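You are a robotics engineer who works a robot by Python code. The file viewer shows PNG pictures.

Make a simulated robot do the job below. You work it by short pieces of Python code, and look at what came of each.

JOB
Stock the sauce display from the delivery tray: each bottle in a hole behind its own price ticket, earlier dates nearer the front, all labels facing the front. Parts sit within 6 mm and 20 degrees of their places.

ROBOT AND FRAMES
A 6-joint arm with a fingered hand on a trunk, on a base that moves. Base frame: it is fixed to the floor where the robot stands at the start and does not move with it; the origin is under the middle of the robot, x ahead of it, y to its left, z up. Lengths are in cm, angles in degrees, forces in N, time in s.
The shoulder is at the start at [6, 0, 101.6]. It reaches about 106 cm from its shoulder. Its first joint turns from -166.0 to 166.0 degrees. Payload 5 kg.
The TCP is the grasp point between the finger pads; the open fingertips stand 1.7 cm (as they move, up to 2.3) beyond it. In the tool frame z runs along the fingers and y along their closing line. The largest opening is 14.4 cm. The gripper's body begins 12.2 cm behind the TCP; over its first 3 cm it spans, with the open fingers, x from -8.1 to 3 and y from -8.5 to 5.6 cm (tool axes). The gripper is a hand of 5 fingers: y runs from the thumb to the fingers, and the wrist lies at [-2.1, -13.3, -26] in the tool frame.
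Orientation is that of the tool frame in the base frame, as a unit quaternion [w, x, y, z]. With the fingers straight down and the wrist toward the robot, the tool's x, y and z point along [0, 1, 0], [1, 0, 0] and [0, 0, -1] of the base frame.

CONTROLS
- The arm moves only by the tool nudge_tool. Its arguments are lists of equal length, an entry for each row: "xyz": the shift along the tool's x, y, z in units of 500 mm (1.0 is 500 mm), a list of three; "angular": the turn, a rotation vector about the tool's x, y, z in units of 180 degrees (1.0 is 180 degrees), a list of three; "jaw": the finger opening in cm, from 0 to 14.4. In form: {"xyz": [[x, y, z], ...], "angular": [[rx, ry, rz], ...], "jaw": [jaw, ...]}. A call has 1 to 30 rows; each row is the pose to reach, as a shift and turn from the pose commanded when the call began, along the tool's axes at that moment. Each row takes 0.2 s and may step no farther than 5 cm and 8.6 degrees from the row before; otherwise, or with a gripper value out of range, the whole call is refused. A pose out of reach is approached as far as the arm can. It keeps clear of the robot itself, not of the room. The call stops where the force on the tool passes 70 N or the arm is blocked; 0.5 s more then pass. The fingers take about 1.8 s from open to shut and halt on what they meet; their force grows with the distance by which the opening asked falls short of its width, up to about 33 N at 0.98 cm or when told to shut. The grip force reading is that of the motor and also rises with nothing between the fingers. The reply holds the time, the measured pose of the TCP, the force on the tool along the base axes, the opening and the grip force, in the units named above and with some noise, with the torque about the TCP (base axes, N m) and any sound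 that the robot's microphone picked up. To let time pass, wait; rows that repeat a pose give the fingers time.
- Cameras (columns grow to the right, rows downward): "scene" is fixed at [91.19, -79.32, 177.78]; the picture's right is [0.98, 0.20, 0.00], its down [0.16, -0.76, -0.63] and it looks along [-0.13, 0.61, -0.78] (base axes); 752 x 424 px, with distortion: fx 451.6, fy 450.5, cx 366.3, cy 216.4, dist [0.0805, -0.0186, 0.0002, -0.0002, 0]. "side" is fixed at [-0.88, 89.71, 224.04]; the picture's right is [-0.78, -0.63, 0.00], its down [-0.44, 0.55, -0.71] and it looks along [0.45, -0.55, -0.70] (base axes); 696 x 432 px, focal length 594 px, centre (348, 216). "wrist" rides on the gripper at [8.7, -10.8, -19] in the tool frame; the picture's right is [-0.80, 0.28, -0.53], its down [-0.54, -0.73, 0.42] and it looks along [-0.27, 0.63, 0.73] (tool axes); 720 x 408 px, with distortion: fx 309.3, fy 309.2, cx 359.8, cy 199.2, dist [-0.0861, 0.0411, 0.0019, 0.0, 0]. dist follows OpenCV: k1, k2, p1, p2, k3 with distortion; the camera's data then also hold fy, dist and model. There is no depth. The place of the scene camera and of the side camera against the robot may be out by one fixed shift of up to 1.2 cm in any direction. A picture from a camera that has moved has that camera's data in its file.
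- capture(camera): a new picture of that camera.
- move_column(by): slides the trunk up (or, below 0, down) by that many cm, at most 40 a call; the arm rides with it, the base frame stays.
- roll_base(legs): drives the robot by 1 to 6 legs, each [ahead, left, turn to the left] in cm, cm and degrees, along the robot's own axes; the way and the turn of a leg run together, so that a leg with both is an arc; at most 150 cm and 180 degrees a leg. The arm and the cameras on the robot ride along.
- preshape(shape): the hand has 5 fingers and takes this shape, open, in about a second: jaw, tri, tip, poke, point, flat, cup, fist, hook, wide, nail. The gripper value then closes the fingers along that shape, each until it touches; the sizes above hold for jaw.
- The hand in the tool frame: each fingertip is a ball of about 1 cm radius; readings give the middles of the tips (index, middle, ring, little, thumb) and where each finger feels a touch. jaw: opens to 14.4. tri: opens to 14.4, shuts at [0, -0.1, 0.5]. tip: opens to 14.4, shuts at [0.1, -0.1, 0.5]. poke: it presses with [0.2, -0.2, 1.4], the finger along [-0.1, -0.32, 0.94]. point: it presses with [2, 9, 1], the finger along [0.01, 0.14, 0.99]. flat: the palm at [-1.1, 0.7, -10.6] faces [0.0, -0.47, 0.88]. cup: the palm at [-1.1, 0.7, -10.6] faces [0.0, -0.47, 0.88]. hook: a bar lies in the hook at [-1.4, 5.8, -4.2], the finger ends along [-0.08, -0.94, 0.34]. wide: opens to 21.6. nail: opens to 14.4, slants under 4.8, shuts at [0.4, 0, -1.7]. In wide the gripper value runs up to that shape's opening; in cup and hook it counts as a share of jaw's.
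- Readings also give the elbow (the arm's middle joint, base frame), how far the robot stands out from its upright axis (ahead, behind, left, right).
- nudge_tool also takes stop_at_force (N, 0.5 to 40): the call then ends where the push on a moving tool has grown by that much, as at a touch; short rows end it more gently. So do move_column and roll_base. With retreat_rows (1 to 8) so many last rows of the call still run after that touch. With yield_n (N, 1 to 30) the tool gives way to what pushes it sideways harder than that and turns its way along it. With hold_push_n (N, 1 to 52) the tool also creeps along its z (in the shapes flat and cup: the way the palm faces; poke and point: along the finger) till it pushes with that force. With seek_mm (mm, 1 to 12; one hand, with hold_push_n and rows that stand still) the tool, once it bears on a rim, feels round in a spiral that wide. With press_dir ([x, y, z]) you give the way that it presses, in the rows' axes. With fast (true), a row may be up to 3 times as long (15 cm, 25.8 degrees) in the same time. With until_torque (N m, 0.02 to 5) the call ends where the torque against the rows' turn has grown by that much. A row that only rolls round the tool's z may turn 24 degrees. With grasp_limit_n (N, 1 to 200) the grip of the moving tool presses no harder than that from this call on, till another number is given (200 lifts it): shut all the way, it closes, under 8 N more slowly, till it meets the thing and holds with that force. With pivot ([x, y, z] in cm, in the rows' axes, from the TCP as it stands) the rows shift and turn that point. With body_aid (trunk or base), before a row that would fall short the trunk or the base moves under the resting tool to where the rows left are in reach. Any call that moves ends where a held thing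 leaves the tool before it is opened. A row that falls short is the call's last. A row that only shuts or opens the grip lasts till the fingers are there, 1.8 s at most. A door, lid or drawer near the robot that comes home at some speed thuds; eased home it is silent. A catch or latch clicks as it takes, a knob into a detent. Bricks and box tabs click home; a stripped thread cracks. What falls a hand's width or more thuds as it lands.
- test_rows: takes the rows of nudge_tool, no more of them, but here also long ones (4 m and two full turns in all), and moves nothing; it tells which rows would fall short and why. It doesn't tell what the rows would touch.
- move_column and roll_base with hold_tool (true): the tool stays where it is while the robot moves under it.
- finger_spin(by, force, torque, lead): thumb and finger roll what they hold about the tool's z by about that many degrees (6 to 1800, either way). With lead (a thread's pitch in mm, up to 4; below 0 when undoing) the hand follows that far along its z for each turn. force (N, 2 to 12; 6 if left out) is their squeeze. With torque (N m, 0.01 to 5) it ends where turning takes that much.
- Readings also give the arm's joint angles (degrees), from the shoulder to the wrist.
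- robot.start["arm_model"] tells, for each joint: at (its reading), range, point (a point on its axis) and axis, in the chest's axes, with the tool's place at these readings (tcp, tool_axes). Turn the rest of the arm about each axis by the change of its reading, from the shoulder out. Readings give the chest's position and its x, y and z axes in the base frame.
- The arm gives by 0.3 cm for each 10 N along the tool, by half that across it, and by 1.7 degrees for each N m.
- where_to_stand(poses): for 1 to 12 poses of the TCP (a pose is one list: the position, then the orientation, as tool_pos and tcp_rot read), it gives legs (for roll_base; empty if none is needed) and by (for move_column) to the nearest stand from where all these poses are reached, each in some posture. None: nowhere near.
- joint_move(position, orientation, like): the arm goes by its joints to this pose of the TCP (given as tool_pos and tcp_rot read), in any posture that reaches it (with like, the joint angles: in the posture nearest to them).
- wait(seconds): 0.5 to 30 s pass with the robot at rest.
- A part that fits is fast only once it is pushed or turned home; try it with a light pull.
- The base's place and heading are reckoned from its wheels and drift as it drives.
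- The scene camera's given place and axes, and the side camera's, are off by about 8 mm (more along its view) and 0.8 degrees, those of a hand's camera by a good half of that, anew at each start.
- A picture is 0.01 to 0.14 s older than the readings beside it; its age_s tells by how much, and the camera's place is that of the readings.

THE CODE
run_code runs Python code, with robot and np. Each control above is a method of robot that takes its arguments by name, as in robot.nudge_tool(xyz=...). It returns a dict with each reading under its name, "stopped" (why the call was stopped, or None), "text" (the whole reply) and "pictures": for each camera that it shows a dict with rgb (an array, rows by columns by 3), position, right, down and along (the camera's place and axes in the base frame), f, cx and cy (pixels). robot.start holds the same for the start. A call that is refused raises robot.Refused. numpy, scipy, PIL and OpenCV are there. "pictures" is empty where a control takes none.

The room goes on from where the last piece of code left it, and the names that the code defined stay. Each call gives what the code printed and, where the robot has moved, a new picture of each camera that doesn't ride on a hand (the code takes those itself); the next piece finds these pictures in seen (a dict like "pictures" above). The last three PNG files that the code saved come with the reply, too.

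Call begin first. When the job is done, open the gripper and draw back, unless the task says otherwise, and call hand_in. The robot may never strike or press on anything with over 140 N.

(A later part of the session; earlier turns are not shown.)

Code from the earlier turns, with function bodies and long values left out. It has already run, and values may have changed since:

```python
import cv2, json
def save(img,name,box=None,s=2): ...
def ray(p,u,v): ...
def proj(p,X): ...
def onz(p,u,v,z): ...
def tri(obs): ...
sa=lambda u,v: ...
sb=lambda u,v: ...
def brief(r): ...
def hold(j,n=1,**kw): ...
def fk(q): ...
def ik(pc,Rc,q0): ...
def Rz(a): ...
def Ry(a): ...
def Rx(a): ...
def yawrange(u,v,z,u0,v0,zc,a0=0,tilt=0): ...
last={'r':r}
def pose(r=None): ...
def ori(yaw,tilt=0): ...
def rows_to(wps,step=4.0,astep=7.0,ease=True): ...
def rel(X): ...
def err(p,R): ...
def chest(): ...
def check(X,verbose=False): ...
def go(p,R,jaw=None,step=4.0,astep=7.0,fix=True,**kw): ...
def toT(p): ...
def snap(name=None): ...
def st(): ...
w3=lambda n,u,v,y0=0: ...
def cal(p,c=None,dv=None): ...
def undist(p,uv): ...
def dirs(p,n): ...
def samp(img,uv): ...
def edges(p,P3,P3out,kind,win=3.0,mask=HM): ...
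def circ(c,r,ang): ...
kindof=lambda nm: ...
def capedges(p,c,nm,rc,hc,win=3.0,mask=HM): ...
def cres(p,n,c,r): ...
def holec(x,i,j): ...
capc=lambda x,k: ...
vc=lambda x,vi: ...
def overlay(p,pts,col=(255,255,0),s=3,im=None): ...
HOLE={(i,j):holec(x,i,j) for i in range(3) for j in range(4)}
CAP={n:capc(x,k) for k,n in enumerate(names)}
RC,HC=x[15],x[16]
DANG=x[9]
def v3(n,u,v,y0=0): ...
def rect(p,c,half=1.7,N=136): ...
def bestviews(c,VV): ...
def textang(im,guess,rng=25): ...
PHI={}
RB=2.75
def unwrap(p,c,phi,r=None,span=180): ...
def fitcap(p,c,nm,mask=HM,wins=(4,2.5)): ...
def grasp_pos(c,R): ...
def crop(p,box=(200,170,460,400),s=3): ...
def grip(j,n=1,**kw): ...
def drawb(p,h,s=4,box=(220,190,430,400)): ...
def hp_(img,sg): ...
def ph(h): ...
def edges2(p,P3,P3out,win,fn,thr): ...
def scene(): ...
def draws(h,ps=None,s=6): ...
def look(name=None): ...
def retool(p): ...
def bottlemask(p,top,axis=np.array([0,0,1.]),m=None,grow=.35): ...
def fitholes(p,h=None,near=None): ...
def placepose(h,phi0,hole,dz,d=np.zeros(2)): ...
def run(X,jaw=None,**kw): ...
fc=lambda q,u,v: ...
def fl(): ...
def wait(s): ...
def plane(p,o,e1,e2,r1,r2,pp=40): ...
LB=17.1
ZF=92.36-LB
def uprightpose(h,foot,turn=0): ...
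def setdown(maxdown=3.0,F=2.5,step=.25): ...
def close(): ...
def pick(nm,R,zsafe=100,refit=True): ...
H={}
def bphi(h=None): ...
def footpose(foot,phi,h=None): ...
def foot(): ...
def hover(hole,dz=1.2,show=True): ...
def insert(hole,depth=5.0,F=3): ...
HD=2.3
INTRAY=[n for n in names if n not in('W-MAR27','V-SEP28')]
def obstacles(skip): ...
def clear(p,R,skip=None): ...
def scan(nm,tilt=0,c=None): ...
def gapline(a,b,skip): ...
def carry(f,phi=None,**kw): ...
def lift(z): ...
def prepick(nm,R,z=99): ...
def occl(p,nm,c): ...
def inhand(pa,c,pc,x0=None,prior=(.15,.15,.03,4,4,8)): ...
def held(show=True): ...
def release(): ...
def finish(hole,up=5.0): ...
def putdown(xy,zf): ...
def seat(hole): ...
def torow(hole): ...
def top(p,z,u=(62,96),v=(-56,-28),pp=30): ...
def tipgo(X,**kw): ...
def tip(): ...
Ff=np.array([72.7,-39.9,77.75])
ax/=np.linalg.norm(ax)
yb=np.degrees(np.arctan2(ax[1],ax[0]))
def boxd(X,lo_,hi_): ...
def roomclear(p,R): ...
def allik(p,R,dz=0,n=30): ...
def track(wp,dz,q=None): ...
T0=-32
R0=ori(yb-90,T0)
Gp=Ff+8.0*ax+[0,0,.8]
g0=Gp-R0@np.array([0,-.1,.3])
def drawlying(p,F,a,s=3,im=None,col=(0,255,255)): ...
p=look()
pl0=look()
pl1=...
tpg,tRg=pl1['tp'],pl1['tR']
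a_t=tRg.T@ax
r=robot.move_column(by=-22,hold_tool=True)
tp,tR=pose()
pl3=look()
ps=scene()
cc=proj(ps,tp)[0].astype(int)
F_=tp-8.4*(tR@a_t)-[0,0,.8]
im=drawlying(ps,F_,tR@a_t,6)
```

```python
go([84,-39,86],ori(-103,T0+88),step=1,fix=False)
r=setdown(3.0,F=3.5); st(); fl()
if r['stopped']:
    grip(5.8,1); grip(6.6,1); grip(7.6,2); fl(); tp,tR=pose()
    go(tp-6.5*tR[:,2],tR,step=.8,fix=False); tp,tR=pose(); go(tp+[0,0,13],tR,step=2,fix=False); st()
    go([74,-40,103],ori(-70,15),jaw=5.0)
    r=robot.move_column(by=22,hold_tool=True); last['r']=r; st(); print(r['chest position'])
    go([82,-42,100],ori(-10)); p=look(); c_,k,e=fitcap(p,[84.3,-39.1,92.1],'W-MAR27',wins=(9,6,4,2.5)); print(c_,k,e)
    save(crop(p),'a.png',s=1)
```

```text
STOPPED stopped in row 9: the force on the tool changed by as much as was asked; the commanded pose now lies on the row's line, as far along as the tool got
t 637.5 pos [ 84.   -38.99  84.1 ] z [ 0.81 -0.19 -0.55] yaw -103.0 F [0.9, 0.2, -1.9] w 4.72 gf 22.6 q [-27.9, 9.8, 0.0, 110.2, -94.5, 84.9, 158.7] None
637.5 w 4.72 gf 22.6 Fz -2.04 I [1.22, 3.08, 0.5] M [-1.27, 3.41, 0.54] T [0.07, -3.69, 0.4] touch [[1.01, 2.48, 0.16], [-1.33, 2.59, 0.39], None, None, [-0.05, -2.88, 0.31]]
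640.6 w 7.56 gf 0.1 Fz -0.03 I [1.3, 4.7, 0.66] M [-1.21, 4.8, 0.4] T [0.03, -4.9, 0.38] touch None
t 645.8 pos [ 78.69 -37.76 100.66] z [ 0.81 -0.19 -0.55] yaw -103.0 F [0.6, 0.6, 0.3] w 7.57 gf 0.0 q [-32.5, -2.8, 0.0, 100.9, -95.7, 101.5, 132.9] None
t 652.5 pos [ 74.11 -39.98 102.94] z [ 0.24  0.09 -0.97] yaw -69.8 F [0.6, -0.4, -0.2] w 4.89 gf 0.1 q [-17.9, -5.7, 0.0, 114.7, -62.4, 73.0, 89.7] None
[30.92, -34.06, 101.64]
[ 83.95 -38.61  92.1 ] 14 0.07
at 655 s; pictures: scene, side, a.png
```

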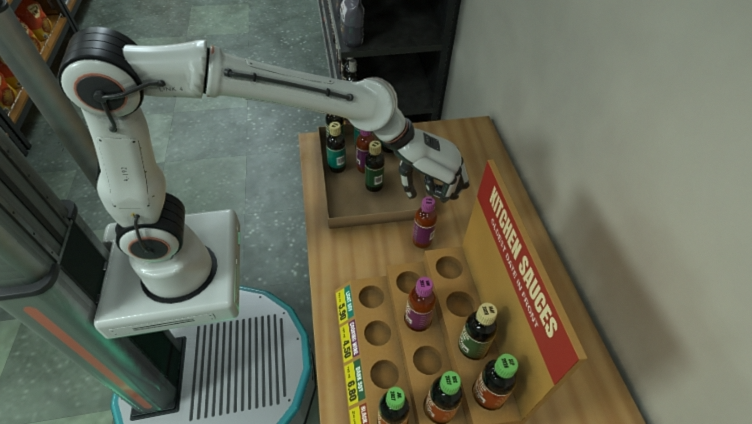

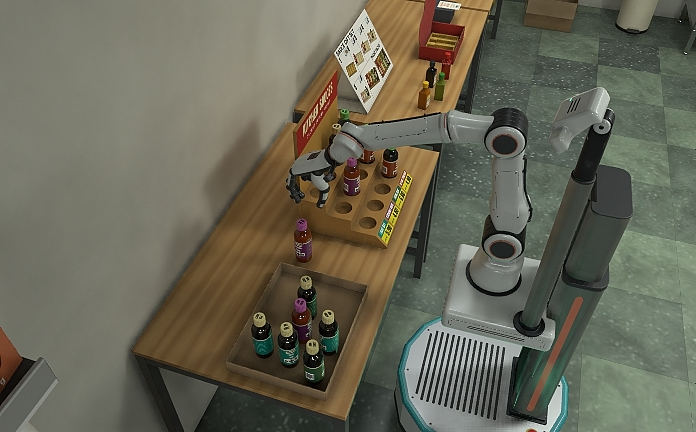

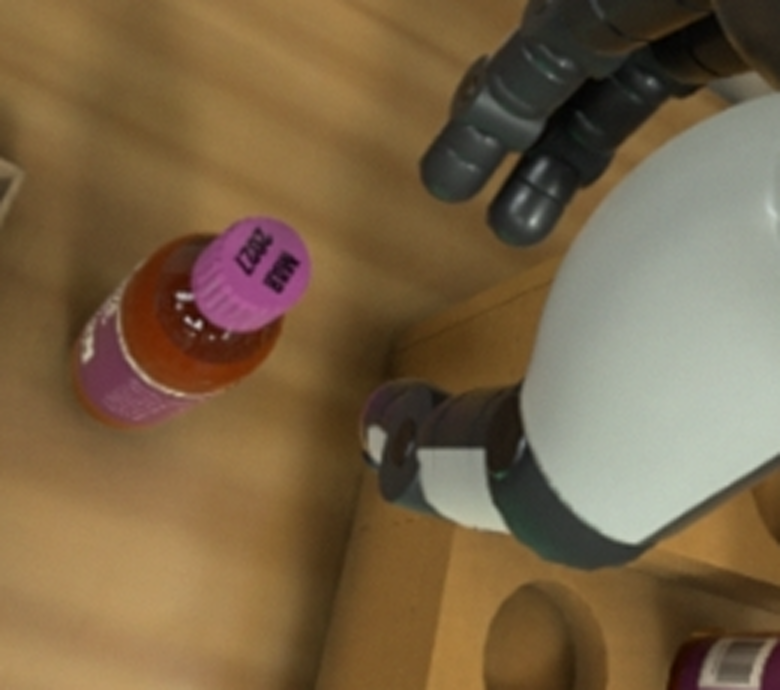

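```python
def textang(im,guess,rng=25):
    N=im.shape[0]; g=np.linspace(1.7,-1.7,N); U,Vv=np.meshgrid(g,g,indexing='ij')
    m=np.hypot(U,Vv)<1.25; L=im.sum(-1)
    bg=cv2.morphologyEx(L.astype(np.float32),cv2.MORPH_CLOSE,cv2.getStructuringElement(cv2.MORPH_ELLIPSE,(33,33)))
    w=(np.clip((bg-L)/bg-.08,0,None)*m).ravel(); k=w>0; tt=np.linspace(-1.5,1.5,61); best=[]
    for a in np.arange(guess-rng,guess+rng+.1,.5):
        t=(U*np.cos(np.radians(a))+Vv*np.sin(np.radians(a))).ravel()[k]
        h=np.exp(-.5*((tt[:,None]-t[None])/.06)**2)@w[k]; best.append(((h**2).sum(),a))
    return float(max(best)[1])
nm='W-MAR27'; FG=18; GD=1.75; CAP[nm]=c_; INTRAY.append(nm)
PHI[nm]=textang(rect(p,c_)[0],-100,35); print(PHI[nm])
prepick(nm,ori(-50)); lift(81)
carry([84,-23,81]); carry([84,-23,ZF+1.3]); carry([84,-23,ZF+1.3],20); held(); st()
p=putdown([84,-23],ZF); save(crop(p),'a.png',s=1)
for n in ('L-JUN27','D-APR27','W-JAN28'): scan(n)
scan('p10',0,HOLE[1,0]+[0,0,LB-HD]); scan('p12',0,HOLE[1,2]+[0,0,LB-HD])
```

```text
-105.5
W-MAR27 hand clearance (15.1, 'D-APR27')
 refit [-0.02  0.03  0.  ] 27 0.14
665.0 w 2.08 gf 17.9 Fz 0.01 I [1.29, 1.91, 0.66] M [-1.22, 1.99, 0.67] T [0.03, -2.38, 0.35] touch [[0.83, 1.3, 0.56], [-0.94, 1.33, 0.66], None, None, [-0.03, -1.6, 0.34]]
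  top [ 0.21 -0.22 -1.13] bot [ 0.15 -0.37 15.97] x [-0.06  0.05 -0.01  0.1   0.4  -0.65] res 0.48 (2348, 385)
  top [ 0.13 -0.26 -1.04] bot [ 0.11 -0.29 16.06] x [-0.14  0.01 -0.1  -0.08  0.01 -0.86] res 0.68 (2348, 385)
t 680.9 pos [ 84.43 -22.8   92.52] z [-0.  0. -1.] yaw 76.1 F [0.2, 0.3, -2.1] w 1.96 gf 17.8 q [-6.2, 30.1, 0.0, 81.7, 20.7, 71.7, -108.0] None
STOPPED stopped in row 4: the force on the tool changed by as much as was asked; the commanded pose now lies on the row's line, as far along as the tool got
 down: foot [ 84.17 -22.82  75.26] F [-0.15, -0.29, -2.51]
 stands at [ 84.39 -22.51  92.36] 11 0.68 phi 18.66195801191401 expected 19.7
L-JUN27 {-90: 2.3, -80: 2.7, -70: 3.3, -60: 2.7, -50: 1.7, -40: 0.8, -30: 0.2, -20: 0.2, -10: 0.4, 0: 0.1, 10: 0.3, 20: 1.0, 30: 2.0, 40: 2.4, 50: 2.3, 60: 1.6, 70: 1.3, 80: 1.5, 90: 1.3, 100: 1.4, 110: 1.9, 120: 2.8, 130: 3.0}
D-APR27 {-90: 0.5, -80: 0.4, -70: 0.6, -60: 1.2, -50: 2.0, -40: 2.1, -30: 2.2, -20: 2.1, -10: 2.4, 0: 3.2, 10: 4.2, 20: 3.8, 30: 3.6, 40: 3.1, 50: 2.2, 60: 1.1, 70: 0.3, 80: -0.2, 90: -0.2, 100: -0.1, 110: -0.3, 120: 0.0, 130: 0.8}
W-JAN28 {-90: -0.2, -80: -0.1, -70: -0.3, -60: 0.0, -50: 0.8, -40: 1.7, -30: 1.5, -20: 1.0, -10: 0.9, 0: 1.1, 10: 1.6, 20: 2.3, 30: 2.5, 40: 2.1, 50: 1.1, 60: 0.4, 70: 0.1, 80: 0.3, 90: 0.1, 100: 0.1, 110: 0.6, 120: 1.2, 130: 1.7}
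p10 {-90: 0.6, -80: 0.5, -70: 0.8, -60: 1.5, -50: 2.5, -40: 2.9, -30: 3.0, -20: 3.0, -10: 3.3, 0: 3.8, 10: 4.2, 20: 4.6, 30: 4.7, 40: 4.1, 50: 3.2, 60: 2.4, 70: 1.8, 80: 1.4, 90: 1.3, 100: 1.5, 110: 2.1, 120: 2.8, 130: 3.7}
p12 {-90: 0.6, -80: 0.5, -70: 0.8, -60: 1.5, -50: 1.3, -40: 0.3, -30: -0.4, -20: -1.1, -10: -1.1, 0: -1.1, 10: -1.1, 20: -0.6, 30: 0.0, 40: 0.5, 50: -0.6, 60: -1.1, 70: -0.7, 80: 0.0, 90: 0.5, 100: 0.5, 110: 0.8, 120: 1.5, 130: 2.5}
at 698 s; pictures: scene, side, a.png
```

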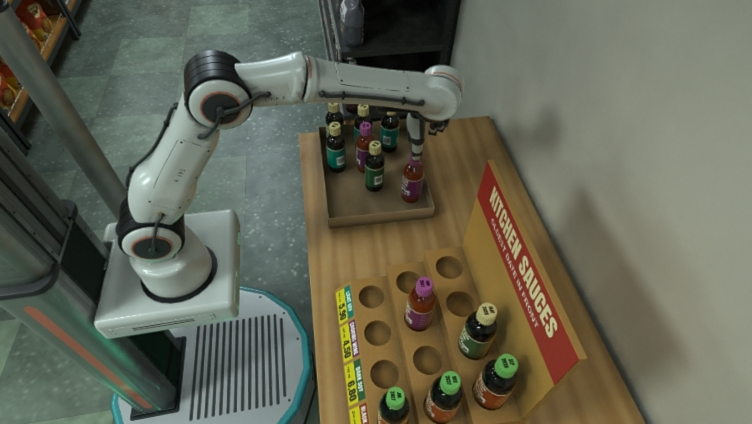

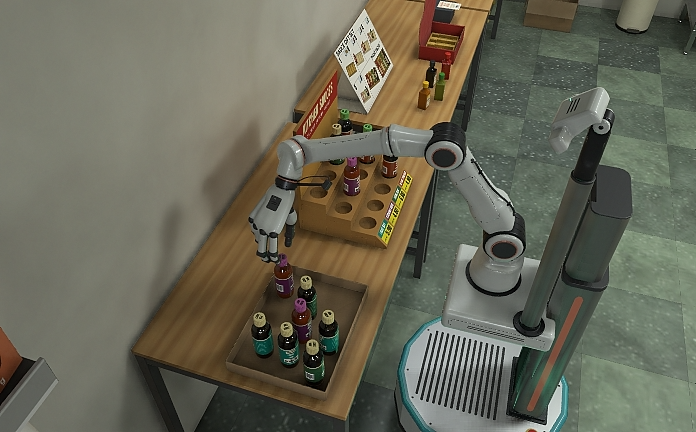

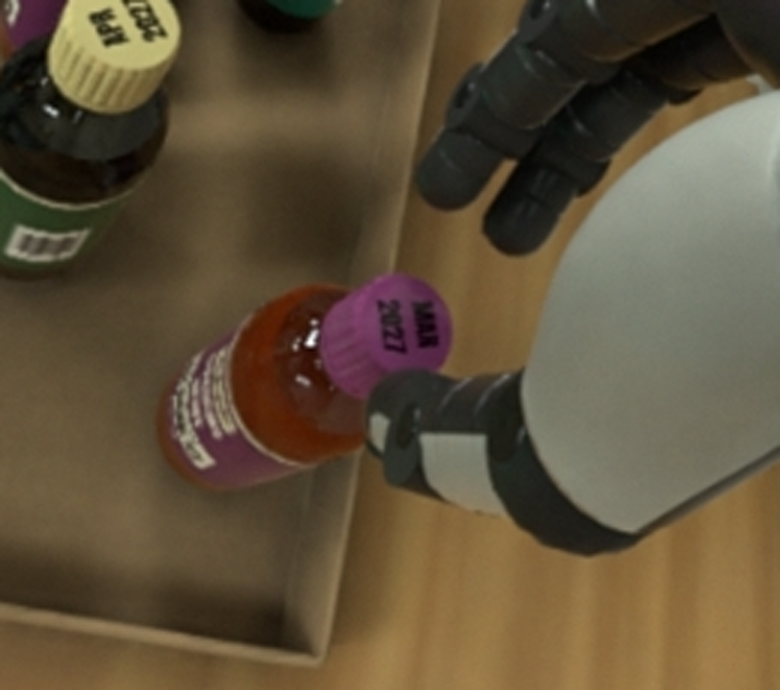

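```python
nm='L-JUN27'
go([76,-18,102],ori(0)); p=look()
for n in INTRAY:
    c_,k,e=fitcap(p,CAP[n],n)
    if c_ is not None and k>20: print(n,c_-CAP[n],k,e,textang(rect(p,c_)[0],PHI[n],15),PHI[n])
go([66,-9,100],ori(-70))
prepick(nm,ori(-72)); lift(ZF+1.3)
carry([65,-24,ZF+1.3],bphi()+60); carry([65.5,-24.3,81.3]); carry([72,-38,82],DANG+360); held(); st()
torow((1,0)); p=seat((1,0))
save(np.hstack([drawb(H['p'],H['h']),crop(p,(220,190,430,400),4)]),'a.png',s=1)
go([68,-42,107],ori(10))
```

```text
L-FEB27 [-0.08  0.02  0.  ] 34 0.13 179.75 180.25
L-OCT27 [-0.05  0.03  0.  ] 34 0.08 -51.5 -51.5
W-JAN28 [-0.11  0.06  0.  ] 31 0.21 -3.0 -4.0
D-APR27 [-0.1   0.09  0.  ] 34 0.13 226.25 226.25
L-JUN27 hand clearance (3.2, 'D-AUG27')
 refit [-0.02 -0.06  0.  ] 30 0.14
715.5 w 2.13 gf 12.5 Fz 0.46 I [1.25, 1.59, 0.61] M [-1.28, 1.73, 0.58] T [0.03, -2.79, 0.47] touch [[0.97, 0.99, 0.58], [-0.75, 1.16, 1.32], None, None, [-0.15, -1.93, 0.45]]
  top [ 0.13 -0.17 -1.25] bot [ 0.37 -0.56 15.84] x [-0.11  0.16  0.03  1.74 -0.28  2.23] res 0.89 (2338, 344)
  top [ 0.13 -0.24 -1.32] bot [ 0.83 -0.49 15.76] x [-0.08  0.23  0.09  1.71 -1.87  2.53] res 1.15 (2332, 337)
t 727.6 pos [ 72.43 -37.79  97.71] z [ 0.02  0.   -1.  ] yaw 52.7 F [0.1, 0.9, -2.3] w 2.17 gf 18.2 q [9.2, 0.6, 0.0, 114.0, 25.4, 62.4, -101.5] None
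  top [ 0.12 -0.24 -1.31] bot [ 0.99 -0.54 15.76] x [-0.07  0.23  0.09  2.06 -2.36  2.83] res 1.09 (2341, 335)
 place: yaw 53 clearance (3.0, (1, 1))
  top [ 0.12 -0.22 -1.29] bot [ 0.96 -0.56 15.78] x [-0.07  0.22  0.07  2.13 -2.23  2.98] res 1.08 (2342, 335)
 hole shift (array([-0.01,  0.11]), 90, 0.11) foot error [-0.21 -0.26] height 1.22 lean [ 0.12 -0.08] phi 359.4
 hole shift (array([0.04, 0.01]), 86, 0.1) foot error [ 0.09 -0.05] height 1.13 lean [ 0.25 -0.21] phi 358.5
 hole shift (array([0.11, 0.1 ]), 88, 0.11) foot error [-0.03  0.13] height 1.43 lean [-0.19  0.4 ] phi 358.4
 hole shift (array([0.02, 0.07]), 89, 0.11) foot error [-0.13  0.26] height 1.31 lean [-0.2   0.31] phi 358.5
Traceback (most recent call last):
  File "code56", line 9, in <module>
    torow((1,0)); p=seat((1,0))
                    ~~~~^^^^^^^
  File "code38", line 16, in seat
    if np.linalg.norm(e)>.25: raise RuntimeError('not centred')
                              ^^^^^^^^^^^^^^^^^^^^^^^^^^^^^^^^^
RuntimeError: not centred
at 735 s; pictures: scene, side
```

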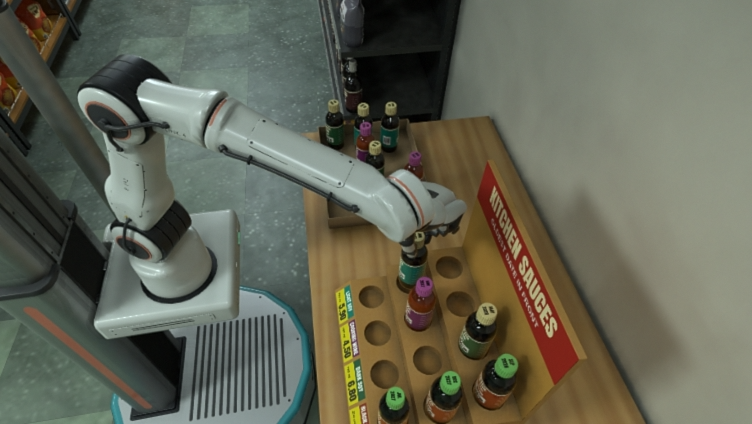

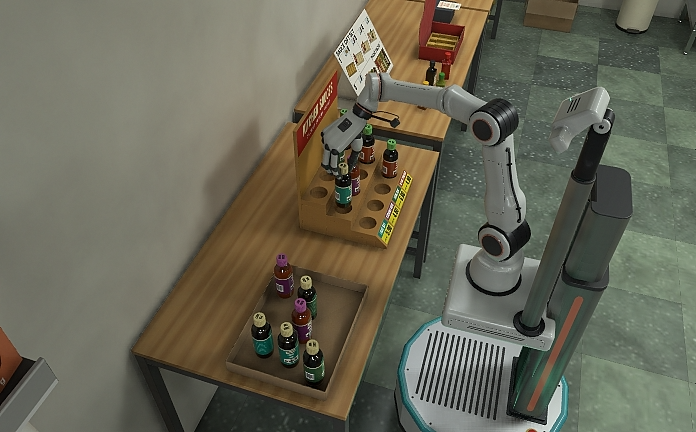

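```python
def hover(hole,dz=1.2):
    c=HOLE[hole]
    for i in range(6):
        h=held(i==0); p=H['p']; fh=fitholes(p,h,hole)
        f=p['tp']+p['tR']@h['bot']; e=c[:2]+fh[0]-f[:2]; ax=(p['tR']@h['Rb'])[:,2]
        dphi=(DANG-bphi()+180)%360-180; ok=np.degrees(np.linalg.norm(ax[:2]))<.9 and abs(dphi)<2.5
        print(' shift',fh,'foot error',e,'h',round(f[2]-c[2],2),'lean',np.degrees(ax[:2]),'dphi',round(dphi,1))
        if (np.linalg.norm(e)<.12 and ok) or i==5: break
        tp,tR=pose()
        if ok: run([(tp+np.r_[e*.85,0],tR)])
        else: run([footpose(np.r_[foot()[:2]+e*.9,c[2]+dz],bphi()+dphi)])
    return e
p=seat((1,0))
save(np.hstack([drawb(H['p'],H['h']),crop(p,(220,190,430,400),4)]),'a.png',s=1)
go([70,-42,107],ori(20)); scan('D-AUG27')
```

```text
top [ 0.13 -0.24 -1.32] bot [ 0.99 -0.56 15.75] x [-0.07  0.24  0.1   2.1  -2.31  2.93] res 1.12 (2342, 335)
 shift (array([0.02, 0.07]), 89, 0.1) foot error [-0.13  0.25] h 1.31 lean [-0.2   0.31] dphi 0.0
 shift (array([-0.03, -0.08]), 87, 0.1) foot error [-0.05  0.01] h 1.21 lean [-0.29  0.39] dphi 0.8
STOPPED stopped in row 13: the force on the tool changed by as much as was asked; the commanded pose now lies on the row's line, as far along as the tool got
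 foot rel. rim [ 0.02  0.1  -2.35] F [0.35, 0.0, -2.97]
 placed L-JUN27 off [0.06 0.03 0.  ] 30 0.17 phi 0.0
D-AUG27 {-90: 4.3, -80: 3.7, -70: 2.8, -60: 1.8, -50: 0.9, -40: 0.4, -30: 0.4, -20: 0.6, -10: 0.3, 0: 0.6, 10: 1.3, 20: 2.2, 30: 2.8, 40: 3.0, 50: 3.0, 60: 3.2, 70: 3.7, 80: 4.0, 90: 4.4, 100: 4.6, 110: 4.1, 120: 3.2, 130: 2.3}
at 746 s; pictures: scene, side, a.png
```

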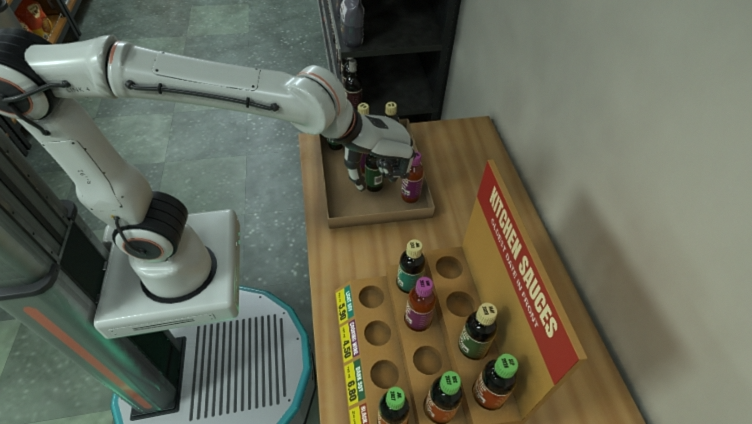

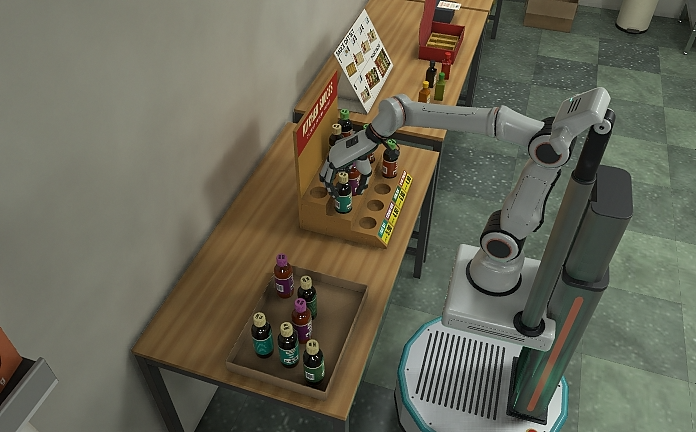

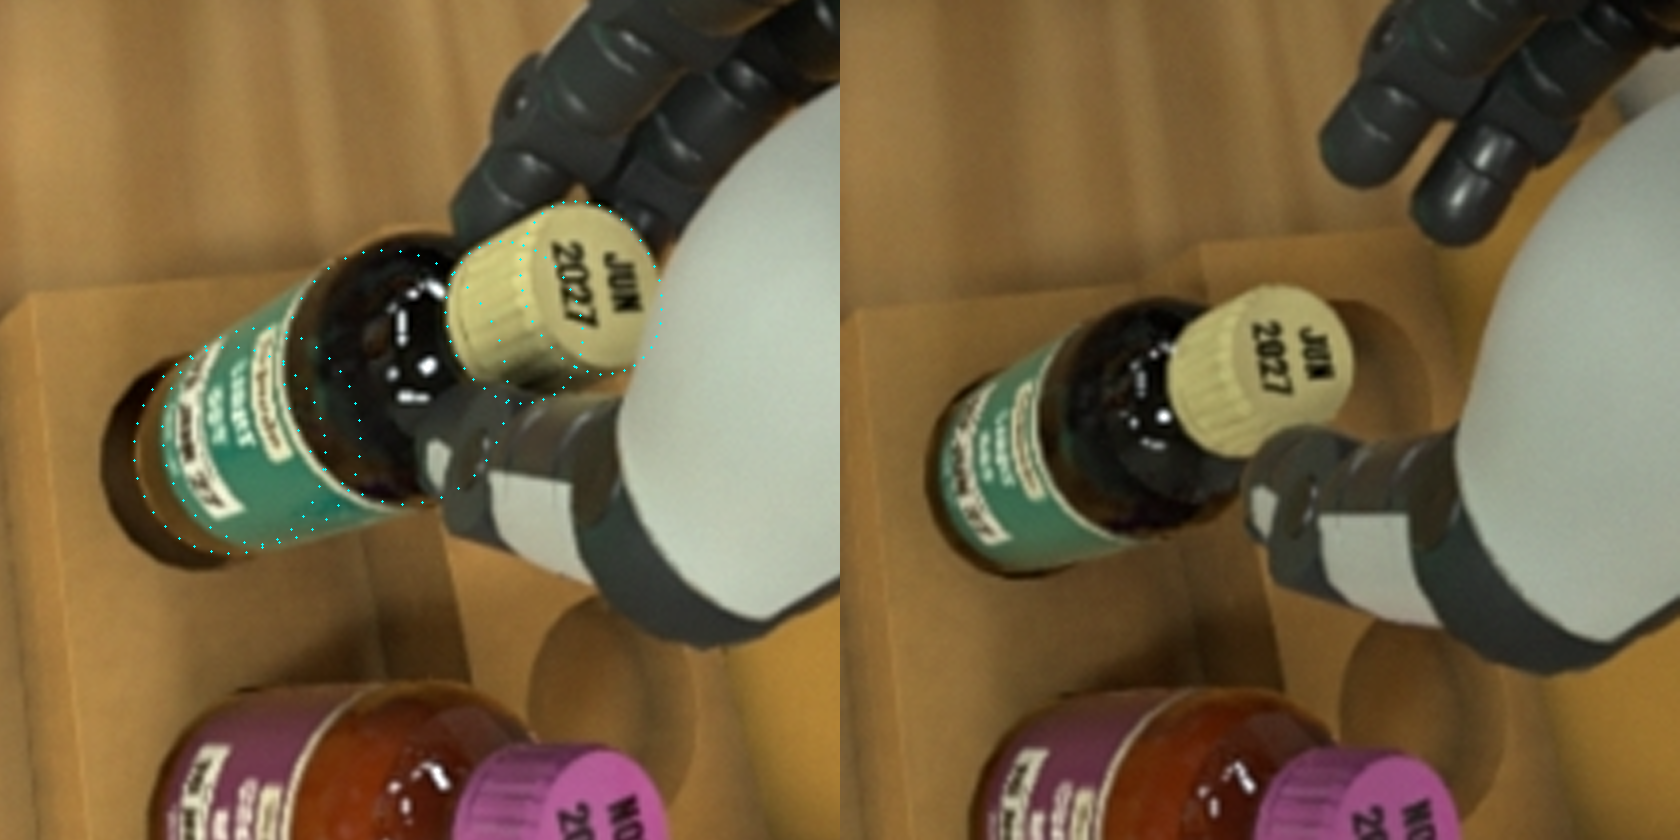

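```python
_carry2=carry
def carry(f,phi=None,**kw):
    cur=bphi(); ph_=cur if phi is None else phi; f0=foot()
    m=min([clear(*footpose(f0+(np.array(f)-f0)*s,cur+(ph_-cur)*s),H['nm']) for s in np.linspace(0,1,25)],key=lambda t:t[0])
    if m[0]<.25: raise RuntimeError('hand too near %s'%(m,))
    _carry2(f,phi,**kw)
nm='D-AUG27'
go([66,-20,103],ori(-20)); go([65.5,1,100],ori(-45),jaw=4.6)
prepick(nm,ori(-46)); lift(ZF+1.3)
carry([65,-4,ZF+1.3]); carry([65,-24,ZF+1.3]); carry([65.5,-24.3,81.3]); carry([66.9,-40,81.6],DANG); held(); st()
carry(HOLE[0,2]+[0,0,1.4]); carry(HOLE[0,2]+[0,0,5.9],step=1.5); held(); carry(HOLE[1,2]+[0,0,1.3],fix=True)
p=seat((1,2))
save(np.hstack([drawb(H['p'],H['h']),crop(p,(220,190,430,400),4)]),'a.png',s=1)
tp,tR=pose(); go([66,-70,108],tR); scan('D-APR27'); scan('p02',0,HOLE[0,2]+[0,0,LB-HD])
```

```text
D-AUG27 hand clearance (0.7, 'L-OCT27')
 refit [-0.04 -0.02  0.  ] 29 0.16
759.3 w 2.28 gf 17.7 Fz 0.37 I [1.3, 1.91, 0.69] M [-1.27, 2.03, 0.54] T [0.06, -2.39, 0.42] touch [[0.92, 1.36, 0.56], [-0.67, 1.5, 1.17], None, None, [-0.17, -1.55, 0.44]]
  top [-0.01 -0.04 -1.48] bot [ 0.12 -0.4  15.62] x [ 0.11 -0.15  0.03  1.09  0.34 -0.39] res 0.69 (2313, 283)
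  top [-0.06 -0.04 -1.5 ] bot [ 0.45 -0.45 15.58] x [ 0.1  -0.14  0.05  2.07 -0.48 -0.37] res 1.03 (2313, 280)
t 771.7 pos [ 66.88 -39.95  97.33] z [-0.   -0.03 -1.  ] yaw -71.8 F [0.2, -1.1, -3.7] w 2.17 gf 17.8 q [-22.5, -2.8, 0.0, 118.3, -65.8, 87.0, 83.7] None
  top [-0.06 -0.12 -1.53] bot [ 0.41 -0.42 15.56] x [ 0.05 -0.1   0.08  1.73 -0.66  0.55] res 1.16 (2315, 271)
  top [-0.08 -0.12 -1.54] bot [ 0.5  -0.43 15.55] x [ 0.04 -0.1   0.09  1.98 -0.92  0.74] res 1.48 (2315, 272)
 shift (array([-0.13,  0.05]), 83, 0.2) foot error [-0.06 -0.22] h 1.29 lean [-0.46 -0.08] dphi -1.0
 shift (array([-0.23, -0.15]), 103, 0.15) foot error [0.05 0.01] h 1.52 lean [-0.12  0.1 ] dphi -1.0
STOPPED stopped in row 12: the force on the tool changed by as much as was asked; the commanded pose now lies on the row's line, as far along as the tool got
 foot rel. rim [-0.07 -0.16 -2.18] F [0.11, -0.16, -2.6]
 placed D-AUG27 off [-0.24 -0.07  0.  ] 26 0.15 phi 1.0
D-APR27 {-90: 0.5, -80: 0.4, -70: 0.6, -60: 1.2, -50: 2.0, -40: 2.1, -30: 2.2, -20: 2.1, -10: 2.4, 0: 3.2, 10: 4.2, 20: 3.8, 30: 3.6, 40: 3.1, 50: 2.2, 60: 1.1, 70: 0.3, 80: -0.2, 90: -0.2, 100: -0.1, 110: -0.3, 120: 0.0, 130: 0.8}
p02 {-90: 0.6, -80: 0.5, -70: 0.8, -60: 1.5, -50: 1.3, -40: 0.3, -30: -0.4, -20: -1.1, -10: -1.1, 0: -1.1, 10: -1.1, 20: -0.6, 30: 0.0, 40: 0.5, 50: -0.6, 60: -1.1, 70: -0.7, 80: 0.0, 90: 0.5, 100: 1.1, 110: 1.8, 120: 2.6, 130: 2.6}
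at 793 s; pictures: scene, side, a.png
```

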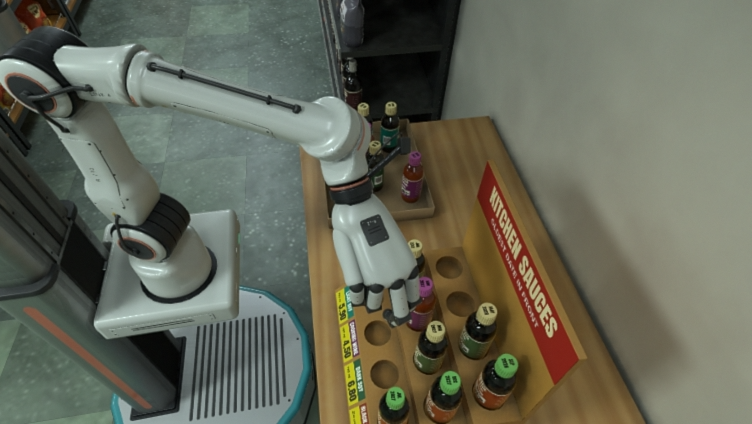

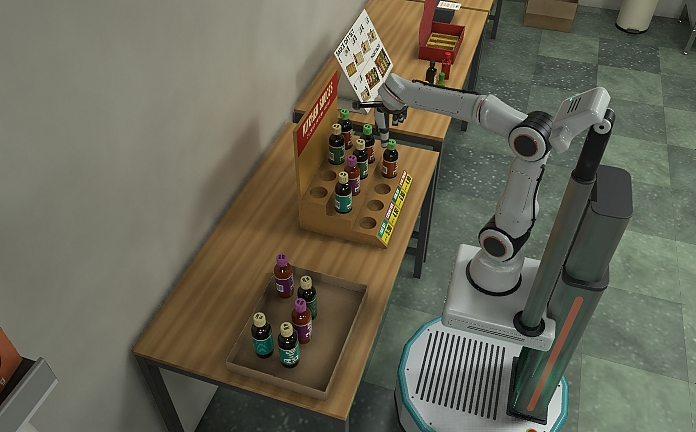

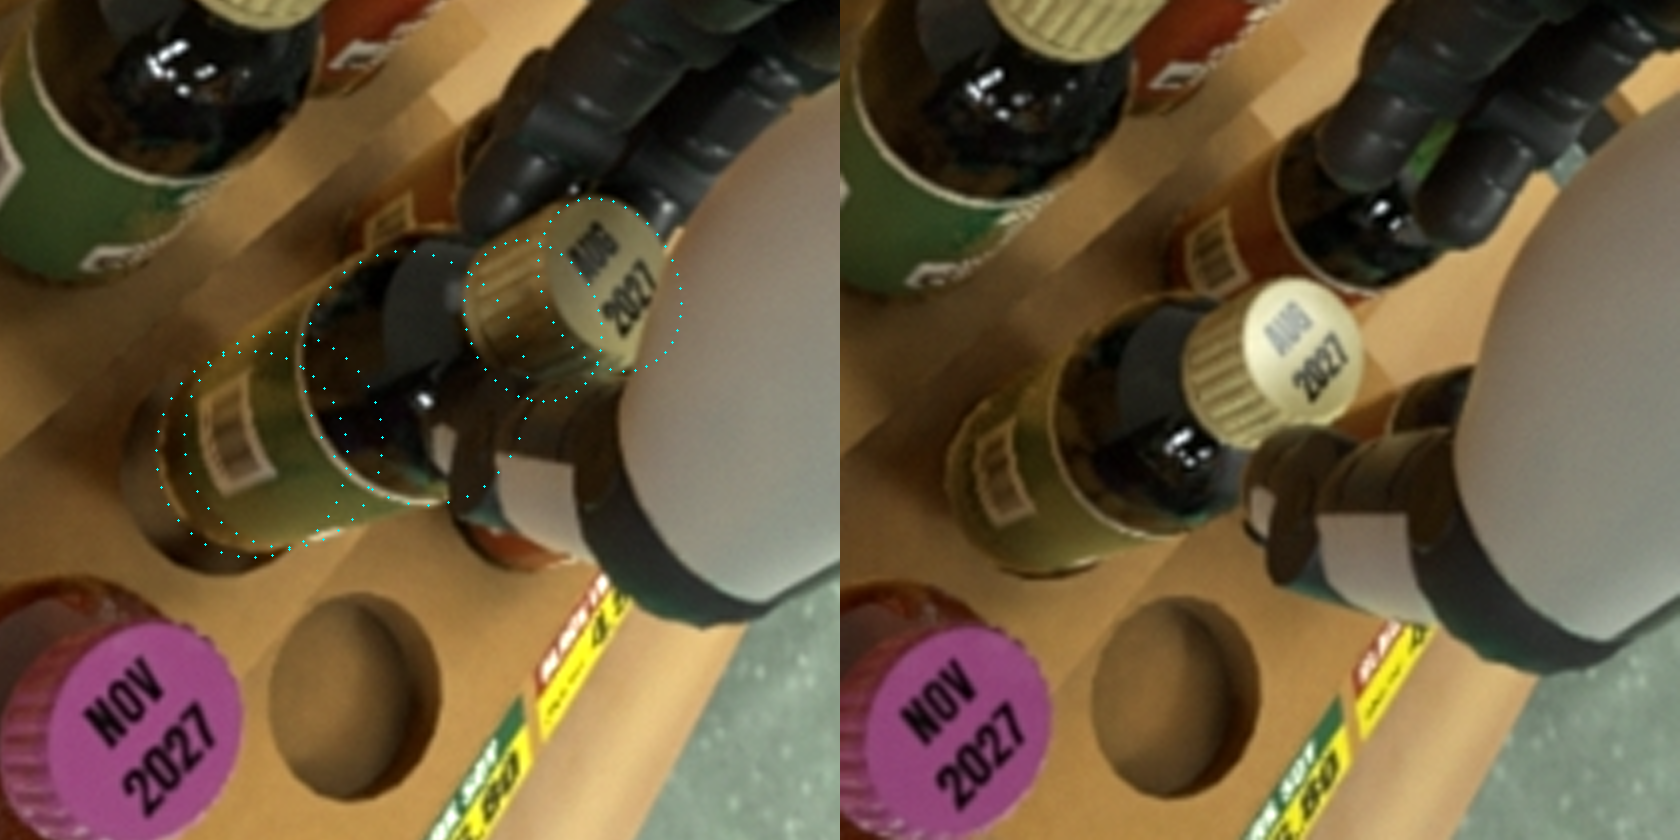

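```python
nm='D-APR27'
go([66,-42,108],ori(-20)); go([72,-20,101],ori(25))
prepick(nm,ori(30)); lift(ZF+1.3); carry([70,-22,ZF+1.3]); carry([70,-22,ZF+1.3],bphi()-110); held()
p=putdown([70,-22],ZF)
psi=-63-(DANG-PHI[nm]); R=ori(psi); print(psi)
go([70,-22,99],ori(-10)); prepick(nm,R); lift(81.3)
carry([67,-37,81.5],bphi()-40); carry([66.9,-40,81.5],DANG); held(); st()
torow((0,2)); p=seat((0,2))
save(np.hstack([drawb(H['p'],H['h']),crop(p,(220,190,430,400),4)]),'a.png',s=1)
tp,tR=pose(); go([62,-68,106],tR)
```

```text
D-APR27 hand clearance (3.6, 'W-JAN28')
 refit [0.02 0.08 0.  ] 28 0.13
811.7 w 1.96 gf 13.3 Fz -0.09 I [1.18, 1.58, 0.6] M [-1.32, 1.62, 0.54] T [-0.02, -2.85, 0.35] touch [[0.9, 0.9, 0.64], [-0.77, 1.0, 0.56], None, None, [-0.02, -1.85, 0.37]]
  top [ 0.08 -0.31 -1.13] bot [ 0.22 -0.25 15.97] x [-0.01 -0.09  0.    0.09  0.18  0.37] res 0.46 (2353, 382)
  top [ 0.09 -0.29 -1.09] bot [ 0.19 -0.28 16.01] x [ 0.   -0.08 -0.03 -0.08  0.24  0.87] res 0.64 (2345, 378)
STOPPED stopped in row 5: the force on the tool changed by as much as was asked; the commanded pose now lies on the row's line, as far along as the tool got
 down: foot [ 70.02 -22.01  75.26] F [-0.39, 0.02, -2.16]
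 stands at [ 69.83 -22.01  92.36] 15 0.11 phi 117.31535754489647 expected 117.3
55.810936338737235
D-APR27 hand clearance (4.1, 'W-JAN28')
 refit [-0.05 -0.23  0.  ] 28 0.1
844.5 w 2.11 gf 12.8 Fz -0.04 I [1.21, 1.79, 0.66] M [-1.27, 1.73, 0.44] T [-0.03, -2.62, 0.35] touch [[0.98, 1.16, 0.59], [-0.85, 1.14, 0.85], None, None, [0.01, -1.76, 0.47]]
  top [ 0.24 -0.1  -1.23] bot [ 0.01 -0.32 15.86] x [ 0.    0.03 -0.01 -1.37 -0.09  2.85] res 0.46 (2344, 367)
  top [ 0.3  -0.18 -1.28] bot [ 0.18 -0.32 15.82] x [-0.09  0.01  0.04 -0.93  0.03  1.72] res 0.88 (2320, 360)
t 856.3 pos [ 66.61 -40.26  97.34] z [ 0.02 -0.01 -1.  ] yaw -65.9 F [0.2, 1.0, -3.7] w 1.96 gf 18.4 q [-21.8, -6.6, 0.0, 122.0, -64.4, 80.5, 82.2] None
  top [ 0.3  -0.19 -1.28] bot [ 0.17 -0.31 15.82] x [-0.09  0.01  0.04 -0.9   0.01  1.69] res 0.86 (2341, 365)
 place: yaw -66 clearance (0.9, (0, 3))
  top [ 0.32 -0.21 -1.3 ] bot [ 0.17 -0.28 15.8 ] x [-0.12  0.01  0.06 -0.8  -0.16  2.36] res 1.02 (2341, 366)
 shift (array([-0.18,  0.02]), 98, 0.23) foot error [ 0.02 -0.23] h 1.61 lean [-0.06  0.  ] dphi 0.2
 shift (array([-0.06,  0.01]), 96, 0.13) foot error [-0.05 -0.07] h 1.49 lean [-0.05 -0.  ] dphi 0.1
STOPPED stopped in row 13: the force on the tool changed by as much as was asked; the commanded pose now lies on the row's line, as far along as the tool got
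 foot rel. rim [ 0.04  0.02 -2.22] F [-0.07, 0.02, -3.38]
 placed D-APR27 off [-0.1   0.18  0.  ] 29 0.13 phi -3.0
at 875 s; pictures: scene, side, a.png
```

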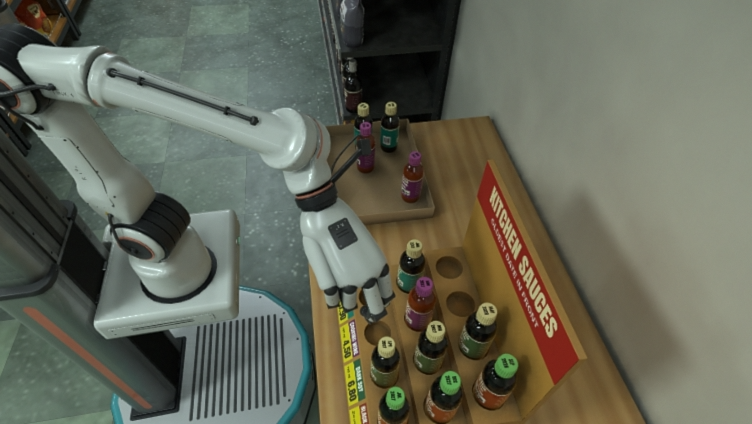

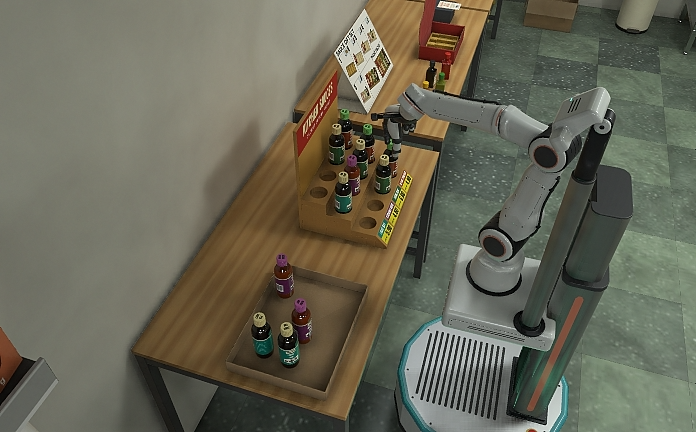

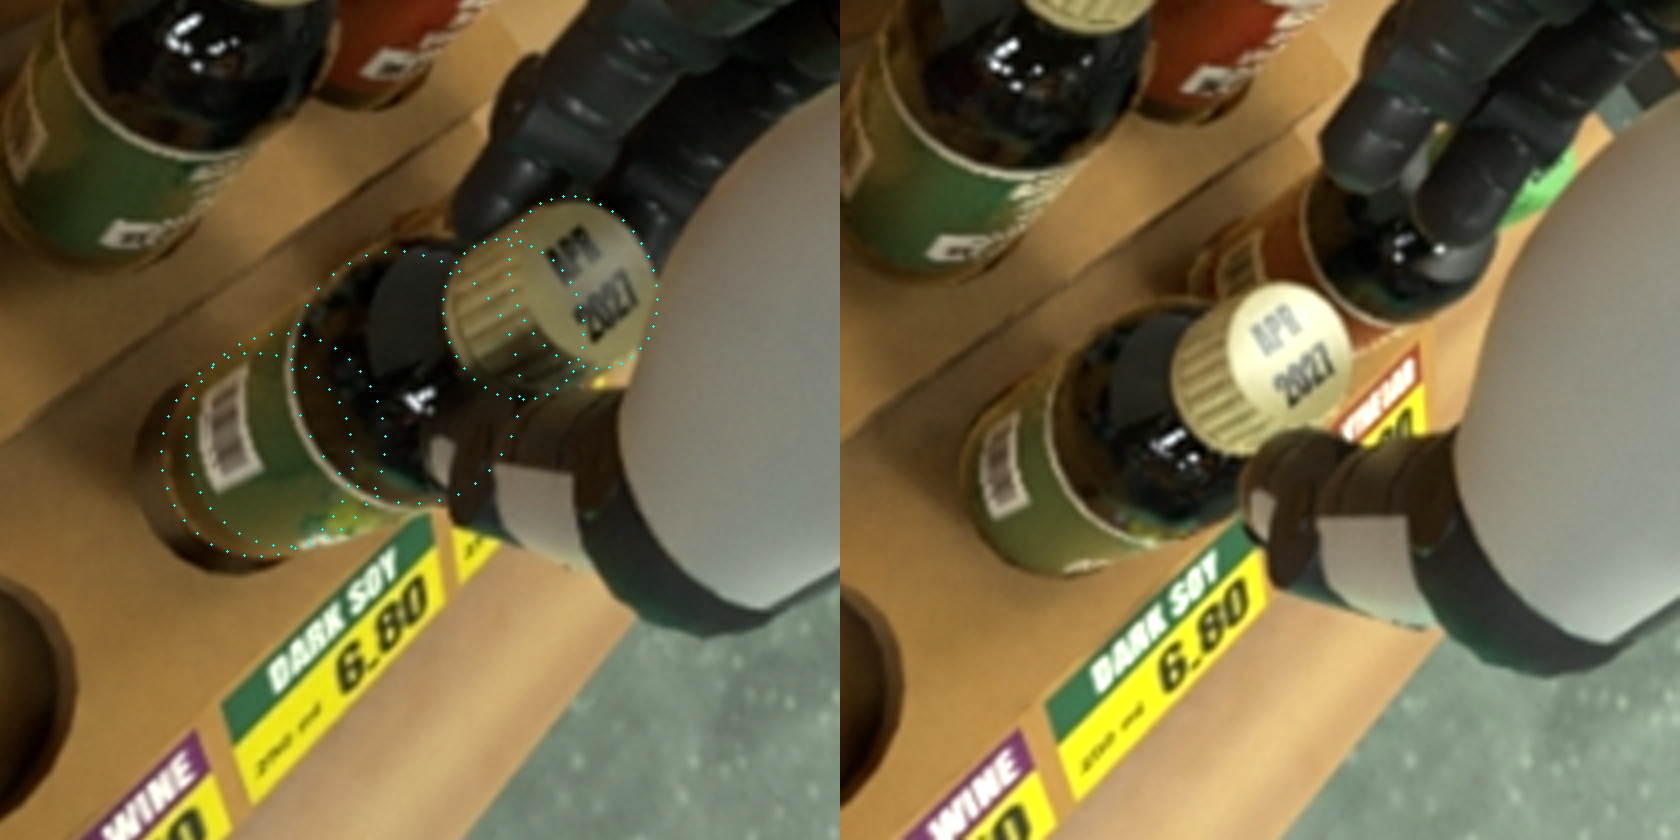

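```python
nm='W-MAR27'
go([66,-42,108],ori(-30)); go([83,-27,100],ori(-20)); p=look(); c_,k,e=fitcap(p,CAP[nm],nm,wins=(6,4,2.5)); print(c_-CAP[nm],k,e)
CAP[nm]=c_; PHI[nm]=textang(rect(p,c_)[0],19,15); print(PHI[nm])
psi=-62-(DANG-PHI[nm]); prepick(nm,ori(psi)); lift(81.3)
carry([78,-37,81.5]); carry([66.9,-41,81.5],DANG); held(); st()
torow((0,1)); p=seat((0,1))
save(np.hstack([drawb(H['p'],H['h']),crop(p,(220,190,430,400),4)]),'a.png',s=1)
tp,tR=pose(); go([62,-58,106],tR); scan('W-JAN28'); scan('W-JAN28',10)
```

```text
[-0.05 -0.1   0.  ] 17 0.17
20.5
W-MAR27 hand clearance (9.3, 'W-JAN28')
 refit [ 0.03 -0.12  0.  ] 16 0.21
891.4 w 1.98 gf 18.2 Fz 1.84 I [1.33, 1.91, 0.63] M [-1.27, 1.65, 0.52] T [0.04, -2.49, 0.41] touch [[0.85, 1.34, 0.54], [-0.62, 1.25, 1.57], None, None, [0.02, -1.69, 0.46]]
  top [ 0.34 -0.08 -1.4 ] bot [ 0.62 -0.76 15.69] x [ 0.    0.03 -0.03  2.09  1.17  1.94] res 0.49 (2345, 345)
  top [ 0.27 -0.17 -1.5 ] bot [ 1.19 -0.68 15.57] x [-0.06  0.07  0.07  3.35 -0.69  1.67] res 0.73 (2344, 341)
t 902.0 pos [ 66.61 -41.06  97.05] z [ 0.   -0.04 -1.  ] yaw -63.9 F [-1.0, 0.4, -3.1] w 2.06 gf 17.8 q [-21.1, -6.4, 0.0, 122.4, -65.6, 80.0, 79.9] None
  top [ 0.26 -0.19 -1.5 ] bot [ 1.22 -0.62 15.57] x [-0.07  0.08  0.07  3.28 -0.98  1.8 ] res 0.75 (2348, 327)
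 place: yaw -64 clearance (1.1, (0, 2))
  top [ 0.19 -0.15 -1.45] bot [ 1.43 -0.65 15.6 ] x [-0.08  0.02  0.02  4.12 -1.45  2.41] res 0.99 (2348, 328)
 shift (array([-0.1 ,  0.01]), 140, 0.14) foot error [-0.17 -0.33] h 1.22 lean [-0.95 -0.6 ] dphi -0.7
 shift (array([-0.19, -0.04]), 150, 0.23) foot error [-0.02 -0.11] h 1.26 lean [ 0.31 -0.24] dphi -0.2
STOPPED stopped in row 12: the force on the tool changed by as much as was asked; the commanded pose now lies on the row's line, as far along as the tool got
 foot rel. rim [-0.   -0.2  -2.42] F [-0.06, 0.16, -1.24]
 placed W-MAR27 off [-0.2  -0.17  0.  ] 24 0.28 phi -2.0
W-JAN28 {-90: 0.8, -80: 1.2, -70: 1.9, -60: 2.7, -50: 3.6, -40: 4.3, -30: 4.8, -20: 5.3, -10: 5.1, 0: 4.0, 10: 3.1, 20: 2.6, 30: 2.5, 40: 2.1, 50: 1.1, 60: 0.4, 70: 0.1, 80: 0.3, 90: 0.1, 100: 0.1, 110: 0.6, 120: 1.5, 130: 2.4}
W-JAN28 {-90: 1.0, -80: 1.5, -70: 2.2, -60: 3.1, -50: 3.8, -40: 4.3, -30: 4.8, -20: 5.3, -10: 5.6, 0: 4.7, 10: 3.8, 20: 3.1, 30: 2.7, 40: 2.5, 50: 1.6, 60: 0.8, 70: 0.4, 80: 0.4, 90: 0.1, 100: -0.2, 110: 0.2, 120: 1.0, 130: 1.6}
at 919 s; pictures: scene, side, a.png
```

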